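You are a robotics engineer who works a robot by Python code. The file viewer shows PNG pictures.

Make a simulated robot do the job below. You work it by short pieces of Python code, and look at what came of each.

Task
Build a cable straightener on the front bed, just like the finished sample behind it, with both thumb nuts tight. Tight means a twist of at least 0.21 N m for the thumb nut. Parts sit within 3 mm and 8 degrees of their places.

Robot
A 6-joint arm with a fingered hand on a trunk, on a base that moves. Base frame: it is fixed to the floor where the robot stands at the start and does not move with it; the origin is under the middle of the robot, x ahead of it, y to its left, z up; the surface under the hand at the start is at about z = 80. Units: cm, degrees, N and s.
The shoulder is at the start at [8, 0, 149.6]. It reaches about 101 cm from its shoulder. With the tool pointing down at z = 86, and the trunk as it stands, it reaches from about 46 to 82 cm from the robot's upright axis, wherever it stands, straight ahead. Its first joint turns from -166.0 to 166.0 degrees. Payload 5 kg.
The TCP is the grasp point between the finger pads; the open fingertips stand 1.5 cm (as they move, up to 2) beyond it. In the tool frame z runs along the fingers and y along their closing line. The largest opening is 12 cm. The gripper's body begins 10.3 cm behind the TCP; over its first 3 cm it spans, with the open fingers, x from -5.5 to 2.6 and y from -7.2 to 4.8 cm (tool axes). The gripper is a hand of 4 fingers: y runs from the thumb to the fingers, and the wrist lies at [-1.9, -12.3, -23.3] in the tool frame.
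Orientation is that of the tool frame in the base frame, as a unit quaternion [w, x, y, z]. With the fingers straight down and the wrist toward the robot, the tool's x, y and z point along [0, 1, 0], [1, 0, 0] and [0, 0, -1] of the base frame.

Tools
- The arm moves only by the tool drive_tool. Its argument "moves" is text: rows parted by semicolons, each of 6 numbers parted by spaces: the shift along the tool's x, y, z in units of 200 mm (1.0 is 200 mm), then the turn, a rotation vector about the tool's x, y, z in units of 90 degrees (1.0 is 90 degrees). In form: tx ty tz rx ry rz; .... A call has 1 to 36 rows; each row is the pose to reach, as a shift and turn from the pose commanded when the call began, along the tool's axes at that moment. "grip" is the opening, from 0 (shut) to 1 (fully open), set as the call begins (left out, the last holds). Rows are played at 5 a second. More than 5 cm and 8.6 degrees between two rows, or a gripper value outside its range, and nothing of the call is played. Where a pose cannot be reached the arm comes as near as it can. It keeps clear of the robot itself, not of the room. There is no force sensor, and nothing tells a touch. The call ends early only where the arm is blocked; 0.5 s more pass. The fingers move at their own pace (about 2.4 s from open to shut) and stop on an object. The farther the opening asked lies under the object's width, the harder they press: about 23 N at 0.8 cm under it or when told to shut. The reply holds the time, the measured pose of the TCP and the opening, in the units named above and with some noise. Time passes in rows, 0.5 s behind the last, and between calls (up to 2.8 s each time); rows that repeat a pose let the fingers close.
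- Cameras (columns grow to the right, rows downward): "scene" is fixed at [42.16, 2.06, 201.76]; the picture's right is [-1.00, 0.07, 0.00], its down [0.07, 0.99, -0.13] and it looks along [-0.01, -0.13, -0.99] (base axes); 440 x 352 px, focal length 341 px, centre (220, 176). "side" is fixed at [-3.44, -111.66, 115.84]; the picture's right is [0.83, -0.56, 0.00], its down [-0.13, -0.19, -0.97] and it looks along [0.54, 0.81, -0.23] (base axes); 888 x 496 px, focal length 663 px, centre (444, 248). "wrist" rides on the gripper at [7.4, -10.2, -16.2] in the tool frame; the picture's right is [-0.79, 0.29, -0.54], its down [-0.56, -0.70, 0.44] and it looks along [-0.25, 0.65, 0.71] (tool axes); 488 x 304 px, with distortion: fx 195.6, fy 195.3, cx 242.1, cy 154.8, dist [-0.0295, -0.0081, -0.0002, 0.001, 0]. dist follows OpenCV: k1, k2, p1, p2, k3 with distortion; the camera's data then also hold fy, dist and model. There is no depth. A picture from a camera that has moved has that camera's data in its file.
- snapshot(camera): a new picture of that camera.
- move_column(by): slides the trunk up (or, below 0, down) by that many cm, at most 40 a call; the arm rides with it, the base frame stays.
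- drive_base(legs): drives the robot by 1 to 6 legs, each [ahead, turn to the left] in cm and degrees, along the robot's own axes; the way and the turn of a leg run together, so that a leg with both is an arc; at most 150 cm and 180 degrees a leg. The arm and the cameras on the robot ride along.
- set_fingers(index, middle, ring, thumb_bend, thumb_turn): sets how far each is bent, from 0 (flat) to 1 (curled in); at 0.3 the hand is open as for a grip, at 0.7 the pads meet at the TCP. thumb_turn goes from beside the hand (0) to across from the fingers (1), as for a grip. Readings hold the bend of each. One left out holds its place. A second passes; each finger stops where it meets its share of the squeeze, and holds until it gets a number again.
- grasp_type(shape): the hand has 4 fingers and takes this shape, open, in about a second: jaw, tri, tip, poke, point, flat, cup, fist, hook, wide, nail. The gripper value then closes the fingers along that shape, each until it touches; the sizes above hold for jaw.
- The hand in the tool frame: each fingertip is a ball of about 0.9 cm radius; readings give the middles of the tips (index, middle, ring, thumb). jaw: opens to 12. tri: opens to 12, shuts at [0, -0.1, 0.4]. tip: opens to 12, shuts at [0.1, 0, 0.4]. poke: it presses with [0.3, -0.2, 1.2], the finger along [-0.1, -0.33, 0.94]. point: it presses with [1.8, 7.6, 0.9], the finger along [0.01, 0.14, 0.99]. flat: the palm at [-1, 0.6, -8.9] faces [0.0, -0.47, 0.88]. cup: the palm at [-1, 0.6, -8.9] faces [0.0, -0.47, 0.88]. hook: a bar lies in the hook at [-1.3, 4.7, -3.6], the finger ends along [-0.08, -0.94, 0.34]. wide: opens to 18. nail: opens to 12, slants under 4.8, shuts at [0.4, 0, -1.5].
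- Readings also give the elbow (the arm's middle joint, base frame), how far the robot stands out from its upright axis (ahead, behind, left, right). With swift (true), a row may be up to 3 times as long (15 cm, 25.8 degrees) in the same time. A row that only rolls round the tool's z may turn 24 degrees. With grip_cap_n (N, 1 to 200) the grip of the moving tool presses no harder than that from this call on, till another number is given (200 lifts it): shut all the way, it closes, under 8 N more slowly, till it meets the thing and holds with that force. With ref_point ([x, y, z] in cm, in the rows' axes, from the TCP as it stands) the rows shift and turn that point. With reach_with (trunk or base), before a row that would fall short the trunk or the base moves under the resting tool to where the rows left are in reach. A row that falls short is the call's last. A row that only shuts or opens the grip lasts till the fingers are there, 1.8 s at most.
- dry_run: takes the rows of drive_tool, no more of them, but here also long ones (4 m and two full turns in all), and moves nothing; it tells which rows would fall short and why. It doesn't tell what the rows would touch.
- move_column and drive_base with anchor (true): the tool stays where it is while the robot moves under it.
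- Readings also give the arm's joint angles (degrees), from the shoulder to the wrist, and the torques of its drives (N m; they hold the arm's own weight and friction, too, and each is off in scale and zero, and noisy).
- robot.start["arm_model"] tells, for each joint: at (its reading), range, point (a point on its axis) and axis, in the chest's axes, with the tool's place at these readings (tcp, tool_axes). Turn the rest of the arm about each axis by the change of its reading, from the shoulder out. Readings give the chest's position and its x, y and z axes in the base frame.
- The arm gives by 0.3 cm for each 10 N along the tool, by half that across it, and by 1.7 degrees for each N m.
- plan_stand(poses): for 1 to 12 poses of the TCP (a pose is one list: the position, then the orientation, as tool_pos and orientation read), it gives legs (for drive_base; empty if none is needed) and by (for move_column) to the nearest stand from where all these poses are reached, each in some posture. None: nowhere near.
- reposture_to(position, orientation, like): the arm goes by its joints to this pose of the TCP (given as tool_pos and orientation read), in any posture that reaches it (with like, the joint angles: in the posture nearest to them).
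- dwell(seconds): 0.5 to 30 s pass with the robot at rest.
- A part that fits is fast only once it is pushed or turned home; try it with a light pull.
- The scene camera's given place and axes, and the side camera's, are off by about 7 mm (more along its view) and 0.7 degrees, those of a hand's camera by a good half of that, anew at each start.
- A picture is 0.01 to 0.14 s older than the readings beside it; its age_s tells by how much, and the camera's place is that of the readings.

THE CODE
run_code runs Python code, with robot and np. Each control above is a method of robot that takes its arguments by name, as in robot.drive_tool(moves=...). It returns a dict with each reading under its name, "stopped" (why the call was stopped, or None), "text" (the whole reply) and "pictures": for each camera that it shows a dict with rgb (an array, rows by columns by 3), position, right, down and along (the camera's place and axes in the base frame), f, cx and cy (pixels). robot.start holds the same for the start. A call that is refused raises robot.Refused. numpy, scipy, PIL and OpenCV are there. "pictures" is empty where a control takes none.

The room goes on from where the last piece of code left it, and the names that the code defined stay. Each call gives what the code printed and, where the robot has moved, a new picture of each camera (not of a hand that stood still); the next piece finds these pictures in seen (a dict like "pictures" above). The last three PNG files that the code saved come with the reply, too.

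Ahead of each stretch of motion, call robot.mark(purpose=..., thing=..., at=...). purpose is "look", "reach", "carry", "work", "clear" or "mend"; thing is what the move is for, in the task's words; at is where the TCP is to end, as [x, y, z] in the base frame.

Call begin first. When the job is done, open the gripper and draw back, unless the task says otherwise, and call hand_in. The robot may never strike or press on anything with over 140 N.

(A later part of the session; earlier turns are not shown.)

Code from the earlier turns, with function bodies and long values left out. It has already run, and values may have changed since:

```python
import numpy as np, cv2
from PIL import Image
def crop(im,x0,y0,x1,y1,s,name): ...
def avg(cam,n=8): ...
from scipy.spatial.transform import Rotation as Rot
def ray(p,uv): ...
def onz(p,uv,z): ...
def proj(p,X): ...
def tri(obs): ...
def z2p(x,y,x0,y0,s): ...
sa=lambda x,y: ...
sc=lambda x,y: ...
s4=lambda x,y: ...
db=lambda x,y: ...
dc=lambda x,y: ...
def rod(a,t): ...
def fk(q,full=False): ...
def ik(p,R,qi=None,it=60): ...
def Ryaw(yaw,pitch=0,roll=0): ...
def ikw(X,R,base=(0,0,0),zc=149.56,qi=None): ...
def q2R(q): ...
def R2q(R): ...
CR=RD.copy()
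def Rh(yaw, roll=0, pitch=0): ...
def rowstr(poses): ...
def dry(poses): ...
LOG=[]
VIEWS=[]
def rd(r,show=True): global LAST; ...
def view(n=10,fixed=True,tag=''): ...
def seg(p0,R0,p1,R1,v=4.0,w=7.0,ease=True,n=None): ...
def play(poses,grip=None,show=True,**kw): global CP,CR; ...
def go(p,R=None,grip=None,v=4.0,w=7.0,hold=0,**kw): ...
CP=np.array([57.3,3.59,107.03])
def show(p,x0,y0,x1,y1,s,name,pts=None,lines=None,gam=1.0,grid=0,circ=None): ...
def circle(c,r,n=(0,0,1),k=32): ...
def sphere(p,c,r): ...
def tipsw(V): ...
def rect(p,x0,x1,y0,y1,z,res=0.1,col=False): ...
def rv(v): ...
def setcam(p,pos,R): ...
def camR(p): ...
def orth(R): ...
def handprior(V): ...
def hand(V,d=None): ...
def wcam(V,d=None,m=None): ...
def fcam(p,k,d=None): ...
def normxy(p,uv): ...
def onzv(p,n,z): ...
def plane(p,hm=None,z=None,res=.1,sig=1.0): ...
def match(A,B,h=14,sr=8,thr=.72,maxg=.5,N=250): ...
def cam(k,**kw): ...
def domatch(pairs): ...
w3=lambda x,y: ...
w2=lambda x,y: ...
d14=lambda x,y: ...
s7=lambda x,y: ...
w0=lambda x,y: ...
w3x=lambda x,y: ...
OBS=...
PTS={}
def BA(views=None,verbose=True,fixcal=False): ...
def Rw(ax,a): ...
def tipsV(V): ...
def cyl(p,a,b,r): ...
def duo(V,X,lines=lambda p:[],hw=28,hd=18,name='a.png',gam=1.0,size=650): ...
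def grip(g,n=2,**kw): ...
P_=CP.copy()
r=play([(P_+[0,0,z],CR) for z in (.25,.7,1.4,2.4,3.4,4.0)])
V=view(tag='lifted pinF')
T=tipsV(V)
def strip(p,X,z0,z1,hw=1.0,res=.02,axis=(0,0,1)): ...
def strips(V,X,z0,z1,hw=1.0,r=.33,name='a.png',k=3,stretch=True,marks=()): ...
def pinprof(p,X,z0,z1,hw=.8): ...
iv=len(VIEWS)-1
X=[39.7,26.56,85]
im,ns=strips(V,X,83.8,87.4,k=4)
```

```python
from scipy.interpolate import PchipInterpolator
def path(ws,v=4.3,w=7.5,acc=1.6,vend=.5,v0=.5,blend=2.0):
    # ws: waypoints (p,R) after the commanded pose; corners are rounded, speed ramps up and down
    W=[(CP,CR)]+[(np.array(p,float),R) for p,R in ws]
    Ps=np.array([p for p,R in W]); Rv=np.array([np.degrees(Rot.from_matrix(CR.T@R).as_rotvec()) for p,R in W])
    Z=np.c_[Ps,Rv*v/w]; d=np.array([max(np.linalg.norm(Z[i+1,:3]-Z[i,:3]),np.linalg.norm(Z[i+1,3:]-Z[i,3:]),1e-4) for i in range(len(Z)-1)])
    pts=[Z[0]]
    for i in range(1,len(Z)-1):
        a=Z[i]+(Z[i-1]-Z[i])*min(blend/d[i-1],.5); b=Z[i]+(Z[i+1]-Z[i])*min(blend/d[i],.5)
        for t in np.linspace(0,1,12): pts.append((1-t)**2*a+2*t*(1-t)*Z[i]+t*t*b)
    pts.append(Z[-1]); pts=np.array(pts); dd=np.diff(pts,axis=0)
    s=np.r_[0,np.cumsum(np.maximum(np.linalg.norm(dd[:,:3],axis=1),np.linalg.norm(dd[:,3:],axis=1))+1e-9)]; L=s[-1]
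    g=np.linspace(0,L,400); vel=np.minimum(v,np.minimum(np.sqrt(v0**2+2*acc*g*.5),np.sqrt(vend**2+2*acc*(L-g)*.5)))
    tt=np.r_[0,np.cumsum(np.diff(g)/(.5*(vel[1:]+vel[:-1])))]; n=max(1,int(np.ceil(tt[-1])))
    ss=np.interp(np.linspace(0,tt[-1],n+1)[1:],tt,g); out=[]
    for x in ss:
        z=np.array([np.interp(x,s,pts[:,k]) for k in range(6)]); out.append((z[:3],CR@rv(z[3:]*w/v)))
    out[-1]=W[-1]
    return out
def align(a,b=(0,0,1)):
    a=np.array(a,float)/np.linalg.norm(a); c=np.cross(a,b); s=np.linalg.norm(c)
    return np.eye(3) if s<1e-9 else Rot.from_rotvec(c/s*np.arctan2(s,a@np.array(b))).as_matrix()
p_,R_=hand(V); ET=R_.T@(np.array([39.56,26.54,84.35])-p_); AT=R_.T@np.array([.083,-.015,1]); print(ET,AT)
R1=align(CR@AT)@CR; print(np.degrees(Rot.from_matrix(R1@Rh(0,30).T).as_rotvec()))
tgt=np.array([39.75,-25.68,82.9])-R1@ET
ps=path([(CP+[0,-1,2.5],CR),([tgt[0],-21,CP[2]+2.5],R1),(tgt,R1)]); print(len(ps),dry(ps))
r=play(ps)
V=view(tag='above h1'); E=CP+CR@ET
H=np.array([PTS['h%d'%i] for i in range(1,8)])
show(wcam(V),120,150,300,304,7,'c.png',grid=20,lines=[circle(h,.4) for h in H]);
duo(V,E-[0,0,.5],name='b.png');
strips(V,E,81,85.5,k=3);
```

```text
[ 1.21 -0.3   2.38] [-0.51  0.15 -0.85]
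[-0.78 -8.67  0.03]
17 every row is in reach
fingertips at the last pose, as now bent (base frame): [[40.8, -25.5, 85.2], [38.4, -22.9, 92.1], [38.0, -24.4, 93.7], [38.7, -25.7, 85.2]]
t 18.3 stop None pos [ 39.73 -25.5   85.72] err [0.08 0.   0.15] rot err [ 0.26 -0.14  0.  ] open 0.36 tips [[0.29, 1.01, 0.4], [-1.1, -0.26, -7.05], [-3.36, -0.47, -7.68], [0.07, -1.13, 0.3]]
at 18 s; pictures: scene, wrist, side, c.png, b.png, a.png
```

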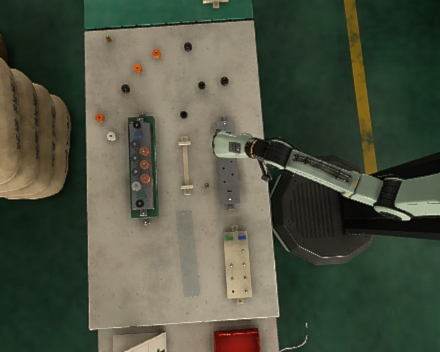

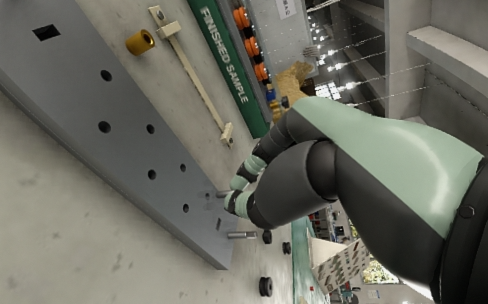

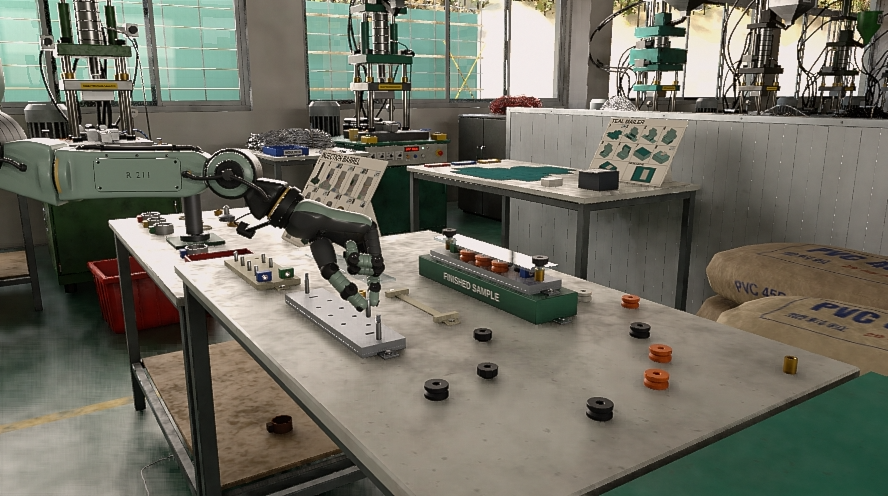

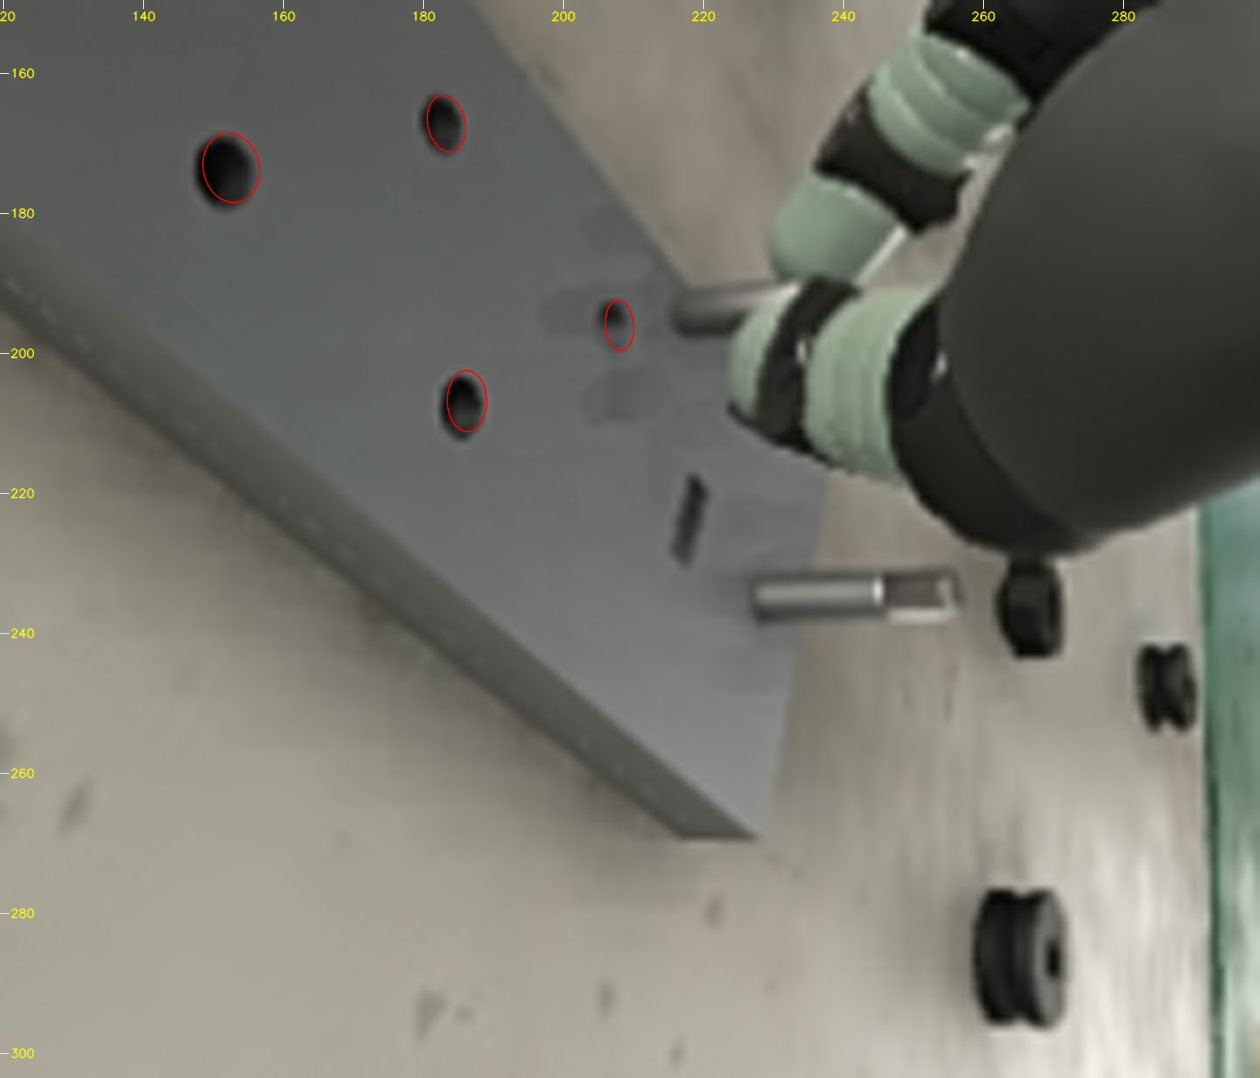

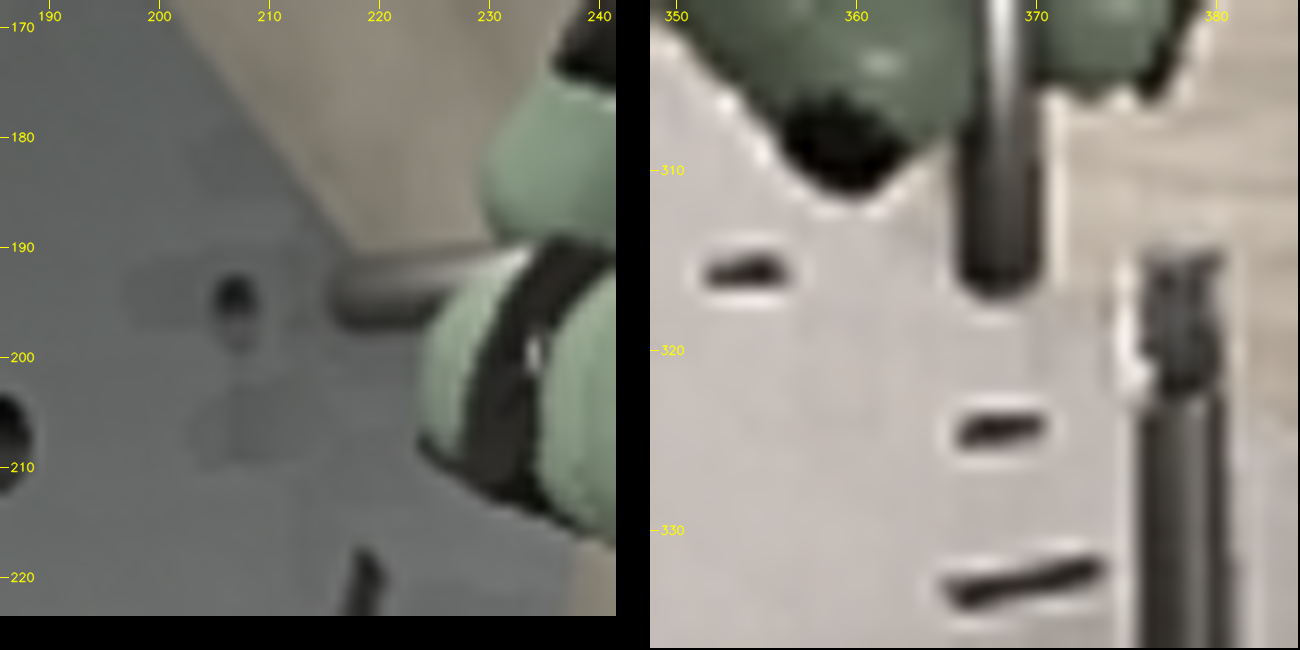

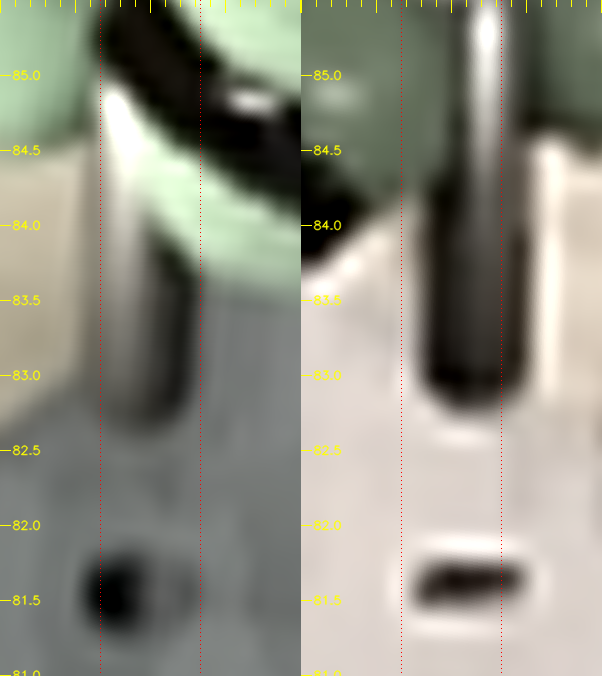

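```python
iv=len(VIEWS)-1; wv=lambda x,y:z2p(x,y,120,150,7)
OBS['h1'][iv]=wv(615,325); OBS['h2'][iv]=wv(462,405); OBS['h3'][iv]=wv(442,124); OBS['h4'][iv]=wv(226,171); OBS['slotB'][iv]=wv(689,520)
def blob(p,X,r=.75,z=None):
    z=X[2] if z is None else z
    im=rect(p,X[0]-r,X[0]+r,X[1]-r,X[1]+r,z,.02); n=im.shape[0]
    bg=np.median(np.r_[im[0],im[-1],im[:,0],im[:,-1]]); m=im<bg-0.3*(bg-im.min())
    i,j=np.nonzero(m); return np.array([X[0]+r-.02*(i.min()+i.max())/2,X[1]+r-.02*(j.min()+j.max())/2,z]),.02*np.ptp(i),.02*np.ptp(j)
for k in ['h2','h3','h4','h5','h6','h7']:
    b=blob(wcam(V),PTS[k]); print(k,b,proj(wcam(V),b[0]))
    if k in('h5','h6','h7'): OBS[k][iv]=tuple(proj(wcam(V),b[0]))
OBS['bk3']={iv:wv(1055,958),'d':z2p(132,368,410,310,5),'s':s4(578,241)}
OBS['bk2']={'d':z2p(951,462,410,310,5),'s':s4(432,103)}
domatch([(2,iv),(iv,'s'),(iv,'d'),(1,iv)]); BA()
for k in ['h1','h2','h3','h4','h5','h6','h7','slotB','slotG','bk3']: print(k,PTS[k])
P_=CP+[-0.03,-0.01,0]
r=play([(P_+[0,0,-z],CR) for z in (.5,.95,1.25,1.5,1.7)]); print(LOG[-2]['joint torques'],LAST['joint torques'])
V=view(tag='in h1 a'); E=CP+CR@ET
duo(V,E+[0,0,1],name='b.png');
strips(V,E,80.5,84.5,k=3);
```

```text
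h2 (array([ 36.76, -23.2 ,  81.6 ]), np.float64(0.8), np.float64(0.8200000000000001)) [185.42 207.61]
h3 (array([ 39.77, -20.81,  81.6 ]), np.float64(0.8200000000000001), np.float64(0.78)) [182.57 167.19]
h4 (array([ 36.77, -18.41,  81.61]), np.float64(0.8200000000000001), np.float64(0.8)) [151.49 174.17]
h5 (array([ 39.76, -16.03,  81.62]), np.float64(0.8200000000000001), np.float64(0.8)) [150.08 128.5 ]
h6 (array([ 36.79, -13.64,  81.6 ]), np.float64(0.84), np.float64(0.78)) [104.13 126.52]
h7 (array([ 39.76, -11.25,  81.63]), np.float64(0.84), np.float64(0.8)) [105.87  75.12]
(2, 7) 0; (7, 's') 0; (7, 'd') 3; (1, 7) 0; {'mount': array([-0.23, -0.15,  0.05,  0.03, -0.43,  0.05]), 'd': array([ 0.84,  0.51, -0.11, -0.  ,  0.36,  0.37]), 's': array([ 0.26,  0.08,  0.  , -0.04,  0.04,  0.01]), 'zt': np.float64(79.99624778704616)}
sd [0.09 0.12 0.14 0.08 0.08 0.1  0.3  0.25 0.22 0.06 0.11 0.11 0.54 0.42 0.21 0.19 0.25 0.09 0.1 ]
{3: 0.25, 2: 0.18, 's': 0.16, 6: 0.19, 'd': 0.15, 0: 0.14, 1: 0.13, 7: 0.05, (0, 1): 0.09, (0, 2): 0.13, (1, 2): 0.22, (1, 3): 0.53, (2, 3): 0.4, (1, 's'): 0.17, (2, 's'): 0.4, (1, 'd'): 0.87, (2, 6): 0.38, (3, 6): 0.17, (2, 4): 0.08, (3, 4): 0.07, (4, 5): 0.12, (7, 'd'): 0.15, ('tip', 3): 0.5, ('tip', 2): 0.2}
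0 [-0.07 -0.04 -0.02 -0.07  0.02  0.03] [-0.13  0.   -0.05]
1 [ 0.04 -0.02 -0.03 -0.01 -0.02  0.07] [-14.12  -0.03  -0.02]
2 [-0.01  0.02  0.01 -0.15 -0.06  0.01] [ 0.01  0.04 -0.04]
3 [-0.01 -0.   -0.06  0.08  0.01  0.02] [ 0.01 -0.01  0.01]
4 [ 0.01  0.02  0.    0.   -0.02 -0.01] [0.05 0.02 0.02]
5 [ 0.01  0.02 -0.    0.01  0.01  0.01] [0.05 0.02 0.  ]
6 [-0.01 -0.    0.04  0.07  0.09 -0.13] [-0.02 -0.02 -0.  ]
7 [ 0.02 -0.    0.06  0.02 -0.08 -0.01] [ 0.05 -0.02  0.11]
h1 [ 39.86 -25.69  81.63]
h2 [ 36.86 -23.26  81.63]
h3 [ 39.85 -20.88  81.63]
h4 [ 36.87 -18.47  81.64]
h5 [ 39.87 -16.07  81.63]
h6 [ 36.88 -13.67  81.63]
h7 [ 39.89 -11.28  81.63]
slotB [ 38.34 -29.07  81.6 ]
slotG [38.4  -7.89 81.64]
bk3 [ 37.13 -48.87  81.62]
t 19.6 stop None pos [ 39.68 -25.56  83.88] err [ 0.06 -0.05  0.01] rot err [ 0.26 -0.14  0.  ] open 0.36 tips [[0.29, 1.01, 0.4], [-1.1, -0.26, -7.05], [-3.36, -0.47, -7.68], [0.07, -1.13, 0.3]]
[-0.45, 10.06, 0.28, 10.48, -0.13, 1.71, 0.14] [0.28, 11.21, 0.74, 10.21, -0.09, 1.84, 0.05]
at 20 s; pictures: scene, wrist, side, b.png, a.png
```

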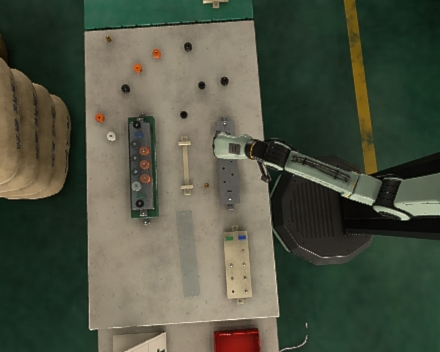

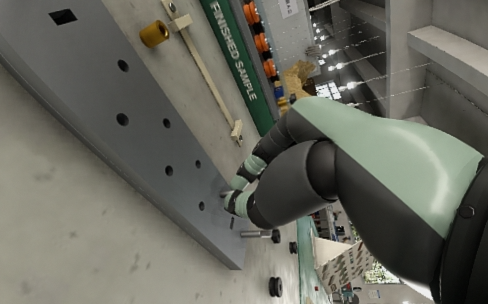

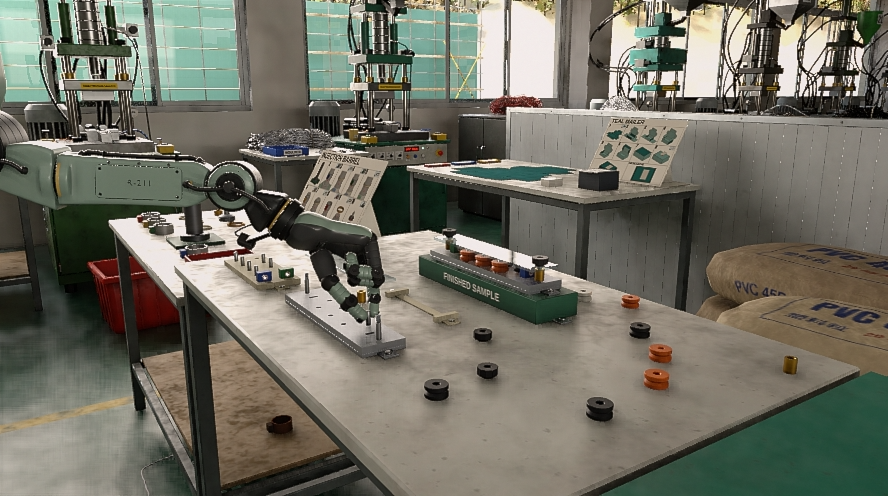

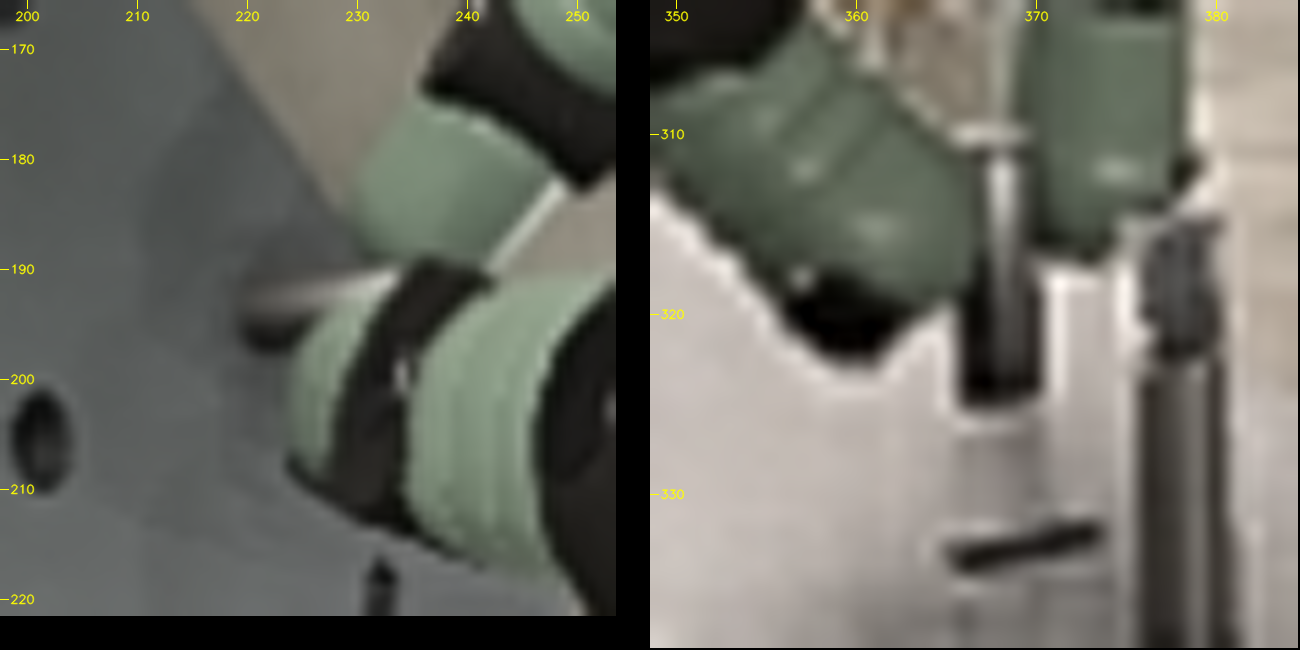

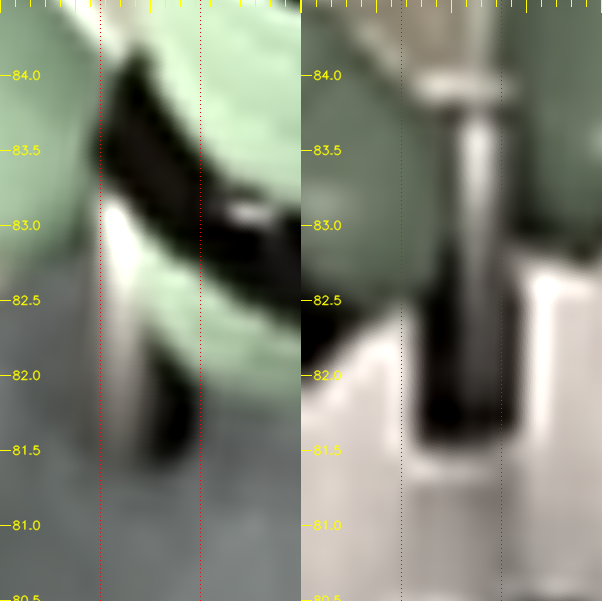

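```python
P_=CP.copy()
r=play([(P_+[0,0,-z],CR) for z in (.3,.55,.75)]); print(LOG[-2]['joint torques'],LAST['joint torques'])
V=view(tag='in h1 b'); E=CP+CR@ET
a,_=strips(V,E,80.5,84.5,k=3,name=None); b,_=strips(VIEWS[-2],E,80.5,84.5,k=3,name=None); Image.fromarray(np.hstack([b,a])).save('a.png')
show(wcam(VIEWS[-3]),215,0,290,130,9,'b.png',grid=10,gam=.8);
```

```text
t 20.7 stop None pos [ 39.74 -25.42  83.37] err [0.12 0.09 0.25] rot err [ 0.07 -0.28  0.11] open 0.36 tips [[0.29, 1.01, 0.4], [-1.1, -0.26, -7.05], [-3.36, -0.47, -7.68], [0.07, -1.13, 0.3]]
[0.28, 11.21, 0.74, 10.21, -0.09, 1.84, 0.05] [0.18, 8.67, 0.52, 8.0, 0.07, 0.99, 0.14]
at 21 s; pictures: scene, wrist, side, a.png, b.png
```

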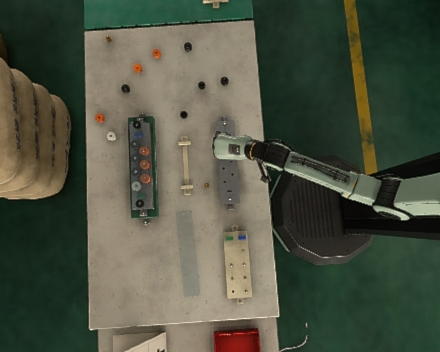

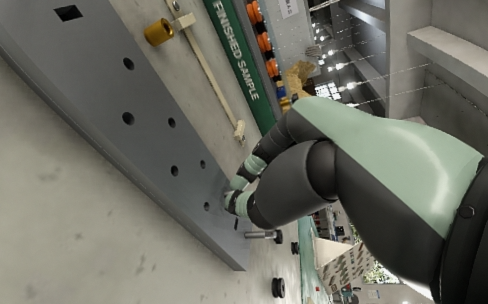

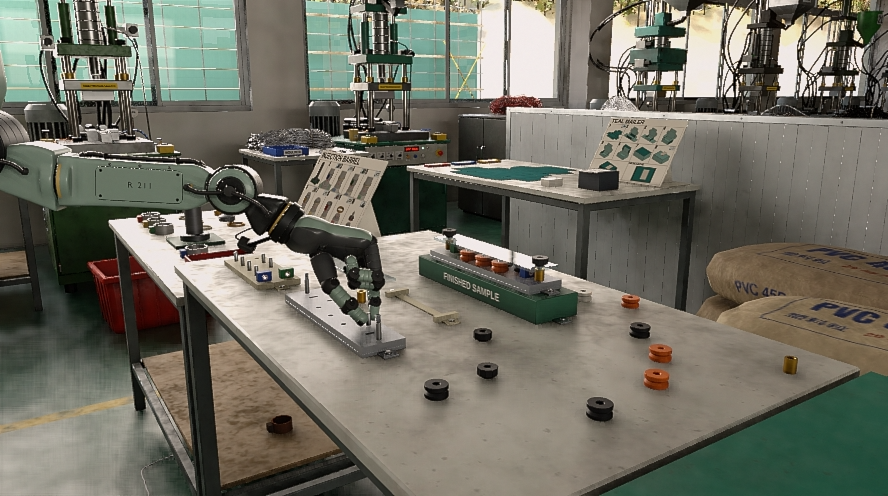

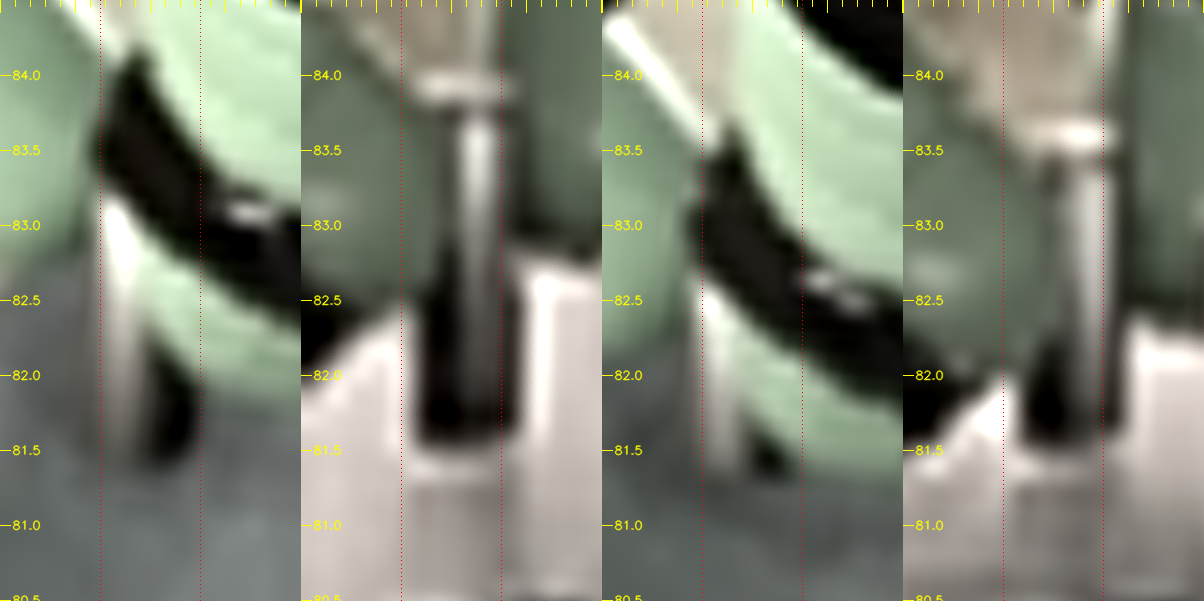

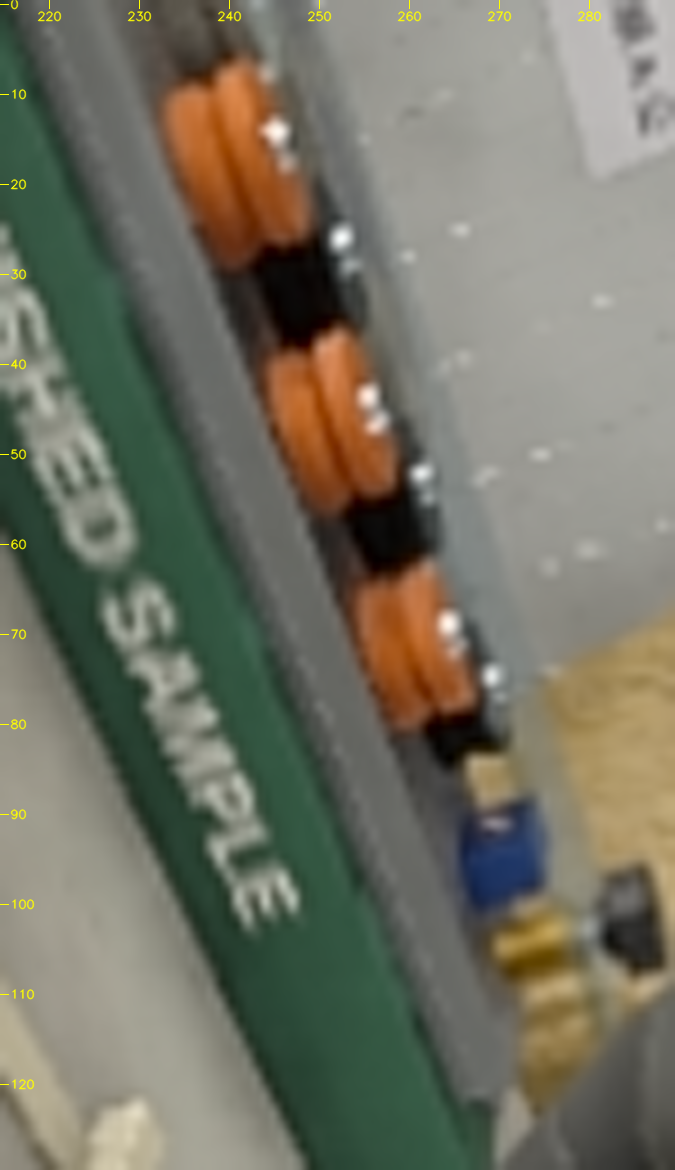

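```python
w7=lambda x,y:z2p(x,y,215,0,9); c7=wcam(VIEWS[7]); c0=wcam(VIEWS[0]); cs=cam('s'); cd=cam('d')
for nm,o in {'o6':[(c7,w7(281,145)),(c0,w0(690,641)),(cs,s7(171,513))],'o4':[(c7,w7(372,409)),(c0,w0(820,703)),(cs,s7(168,413))],'o2':[(c7,w7(452,633)),(cs,s7(165,318))],
 'b5':[(c7,w7(346,250)),(c0,w0(785,553)),(cs,s7(109,466))],'b3':[(c7,w7(424,483)),(c0,w0(906,616)),(cs,s7(105,372))],'b1':[(c7,w7(495,685)),(c0,w0(1022,674)),(cs,s7(101,272))]}.items():
    print(nm,*tri(o))
show(cd,470,240,590,330,11,'a.png',grid=10);
show(c7,215,0,290,130,9,'b.png',grid=10,gam=.7,lines=[np.array([[x,y,z] for y in (-35,-5)]) for x,z in ((65.2,84),(65.2,85.6))]);
```

```text
o6 [ 66.92 -13.74  87.25] [np.float64(0.029420508275664677), np.float64(0.0962530656079095), np.float64(0.0803557974272765)]
o4 [ 66.89 -18.57  87.16] [np.float64(0.09336927169883456), np.float64(0.19458485916766102), np.float64(0.1457999151731827)]
o2 [ 66.85 -23.36  87.31] [np.float64(0.04347308713636409), np.float64(0.04347308713636401)]
b5 [ 69.88 -16.19  87.25] [np.float64(0.06055719920913141), np.float64(0.09118670509128111), np.float64(0.11977708849399861)]
b3 [ 69.86 -20.92  87.21] [np.float64(0.05630629229599545), np.float64(0.09118235518582817), np.float64(0.04462600977897513)]
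b1 [ 69.85 -25.79  87.25] [np.float64(0.081373456787972), np.float64(0.14018304028143444), np.float64(0.13831669698453708)]
at 21 s; pictures: a.png, b.png
```

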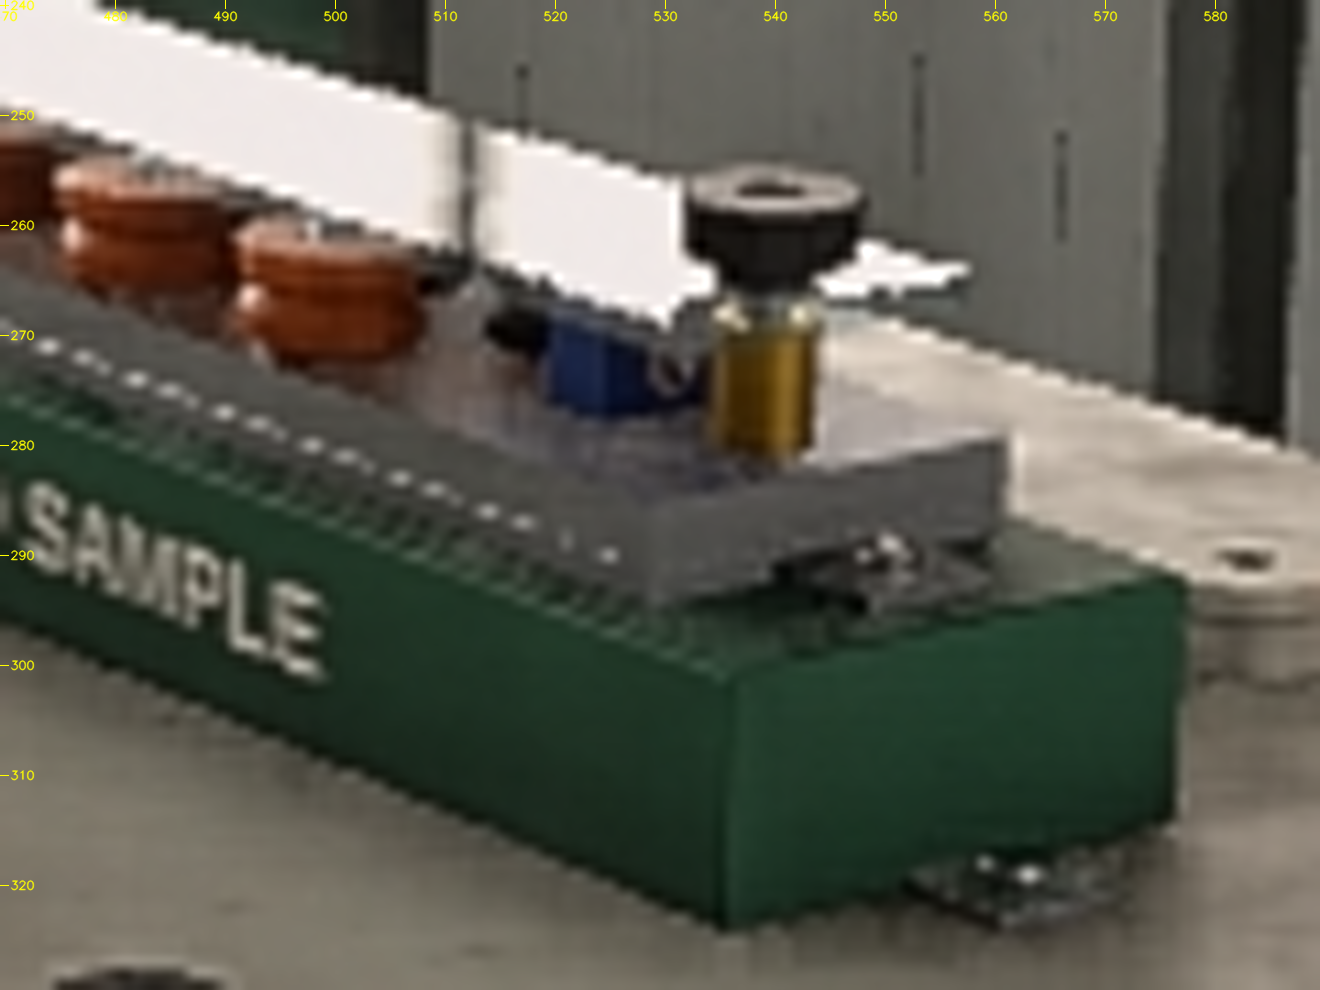

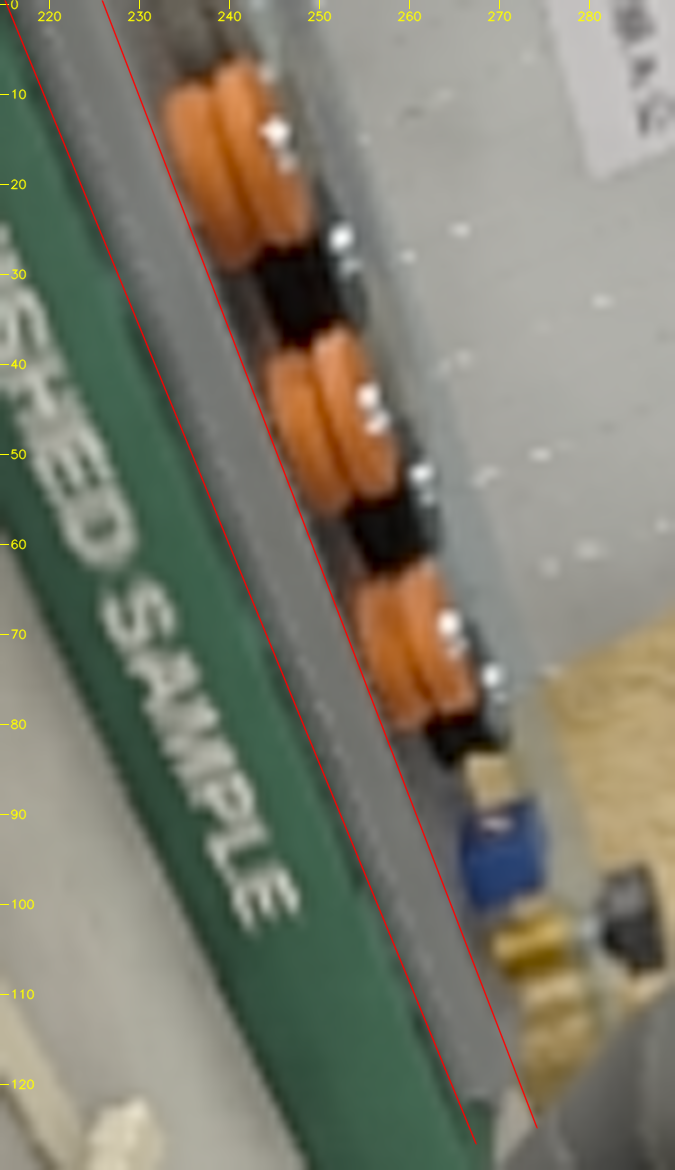

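```python
robot.mark(purpose='work',thing='press the axle pin home',at=(CP+[0,0,-.4]).round(1).tolist())
P_=CP.copy()
r=play([(P_,CR),(P_,CR)]+[(P_+[0,0,-z],CR) for z in (.2,.4)],0,grip_cap_n=200); print(LOG[-2]['joint torques'],LAST['joint torques'])
V=view(tag='in h1 c'); E=np.r_[PTS['h1'][:2],82]
a,_=strips(V,E,80.5,84.5,k=3,name=None); b,_=strips(VIEWS[-2],E,80.5,84.5,k=3,name=None); Image.fromarray(np.hstack([b,a])).save('a.png')
```

```text
t 21.8 stop None pos [ 39.64 -25.43  83.32] err [0.02 0.08 0.6 ] rot err [ 0.02 -0.22  0.01] open 0.29 tips [[0.29, 1.01, 0.4], [-1.17, -0.29, -6.92], [-3.36, -0.47, -7.68], [-0.01, -0.86, 0.31]]
[0.18, 8.67, 0.52, 8.0, 0.07, 0.99, 0.14] [1.1, 7.54, 0.41, 5.6, -0.1, 0.39, 0.06]
at 22 s; pictures: scene, wrist, side, a.png
```

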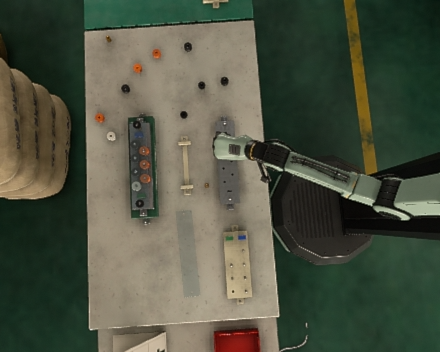

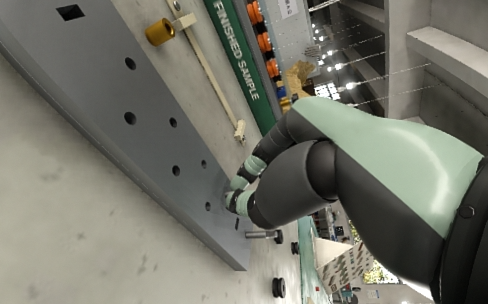

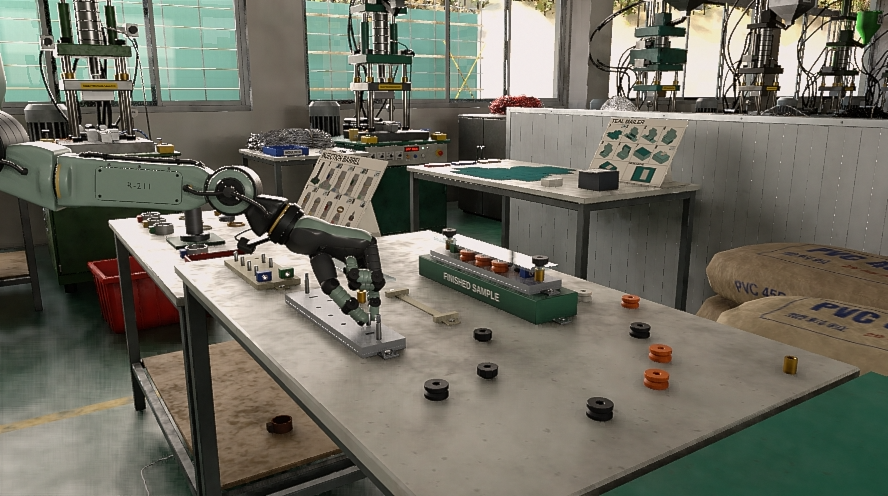

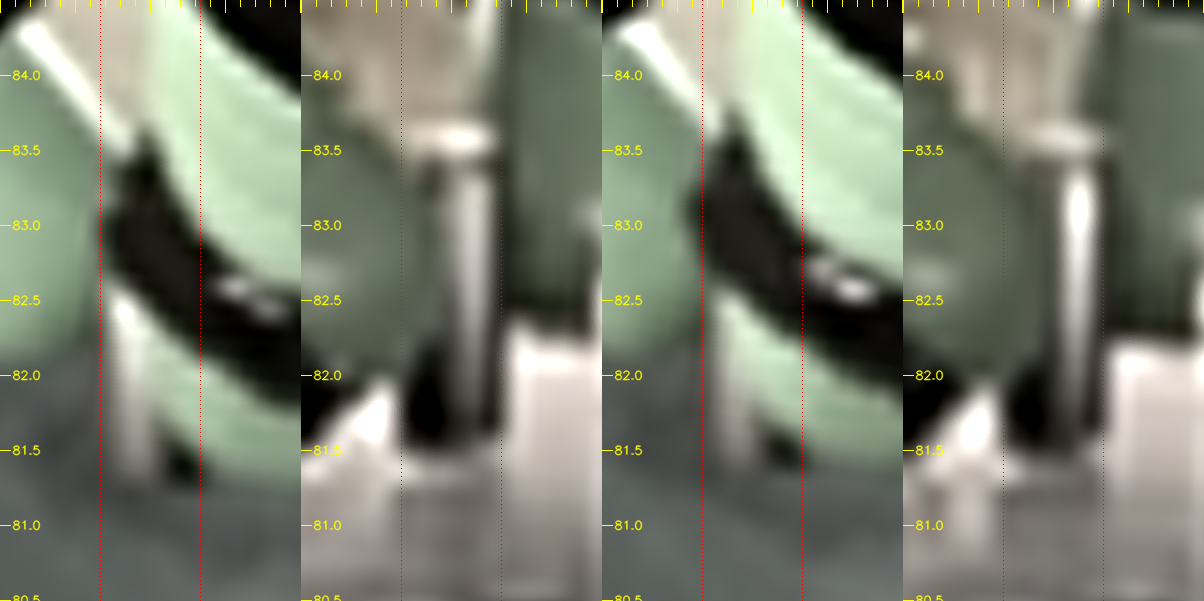

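```python
out=[]
for iv in (7,8,10):
    p=wcam(VIEWS[iv]); row=[]
    X=np.array([66.87,-18.47,86.8]); u=np.round(proj(p,X))
    L=[(circle([66.87,-18.47,85.6],1.5),(0,255,255)),(circle([66.87,-18.47,87.2],1.5),(0,255,255)),(circle([66.87,-18.47,87.5],.35),(255,0,0)),(circle([69.87,-20.88,87.5],.35),(255,0,0))]
    for LL in (None,L): row.append(show(p,u[0]-14,u[1]-18,u[0]+16,u[1]+22,14,None,lines=LL,gam=.7))
    out.append(np.vstack(row))
Image.fromarray(np.hstack(out)).save('a.png')
L=[(circle([66.87,y,z],r_),c) for y in (-23.26,-18.47) for z,r_,c in ((85.6,1.5,(0,255,255)),(87.2,1.5,(0,255,255)),(87.5,.35,(255,0,0)))]
Image.fromarray(np.vstack([show(cd,470,250,515,276,22,None),show(cd,470,250,515,276,22,None,lines=L)])).save('b.png')
```

```text
at 22 s; pictures: a.png, b.png
```

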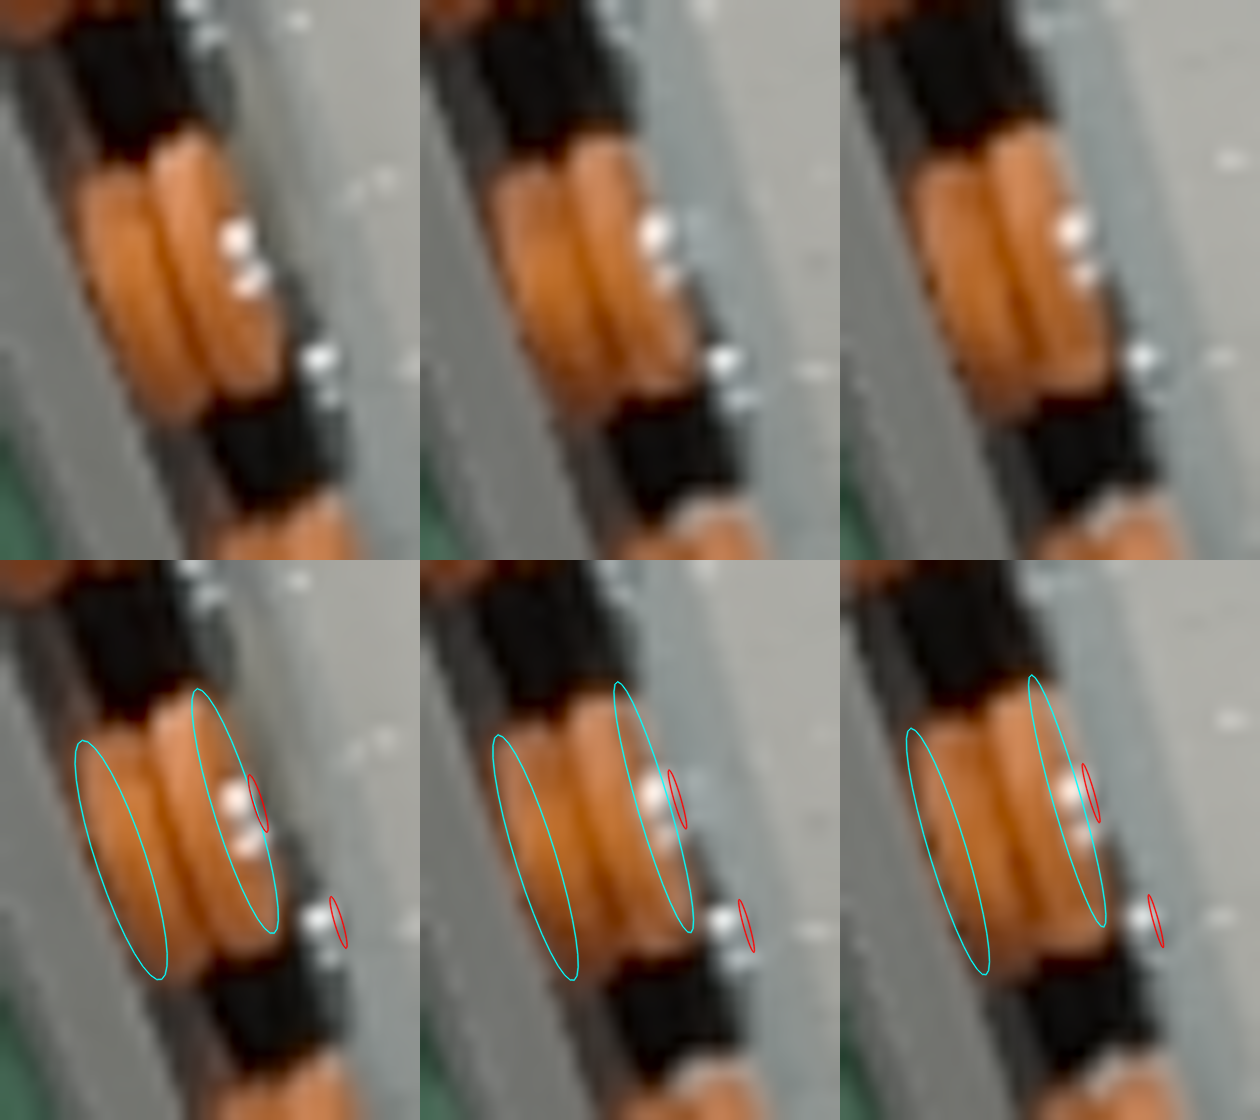

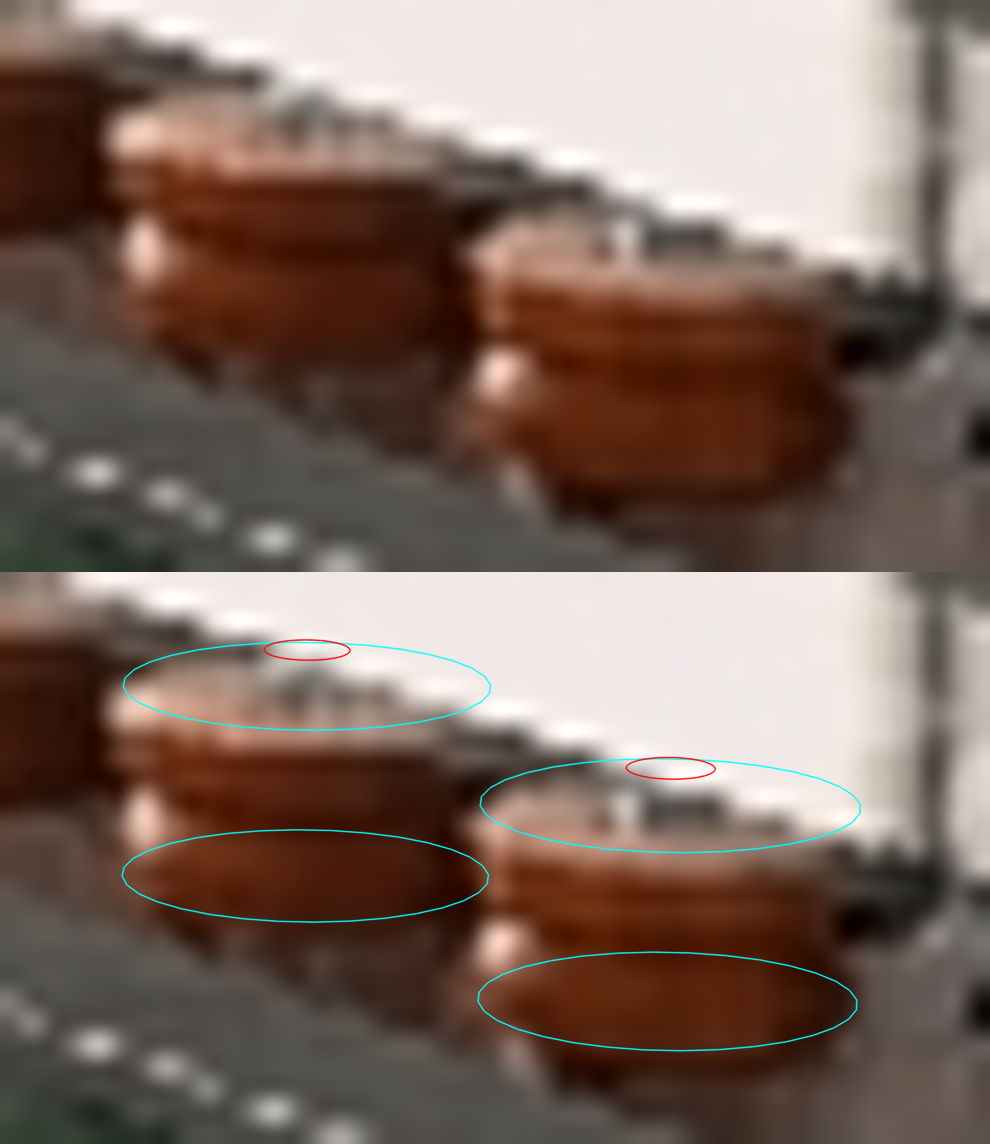

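```python
P_=CP.copy()
r=play([(P_+[0,0,-z],CR) for z in (.3,.55,.7)]); print(LOG[-2]['joint torques'],LAST['joint torques'])
V=view(tag='in h1 d'); E=np.r_[PTS['h1'][:2],82]
a,_=strips(V,E,80.5,84.5,k=3,name=None); b,_=strips(VIEWS[-2],E,80.5,84.5,k=3,name=None); Image.fromarray(np.hstack([b,a])).save('a.png')
```

```text
t 22.8 stop None pos [ 39.75 -25.25  82.94] err [0.13 0.26 0.92] rot err [-0.25 -0.66 -0.06] open 0.28 tips [[0.24, 0.98, 0.45], [-1.09, -0.32, -6.92], [-3.36, -0.47, -7.68], [-0.31, -0.97, 0.2]]
[1.1, 7.54, 0.41, 5.6, -0.1, 0.39, 0.06] [1.58, 5.0, 0.6, 2.45, 0.05, -0.3, 0.03]
at 23 s; pictures: scene, wrist, side, a.png
```

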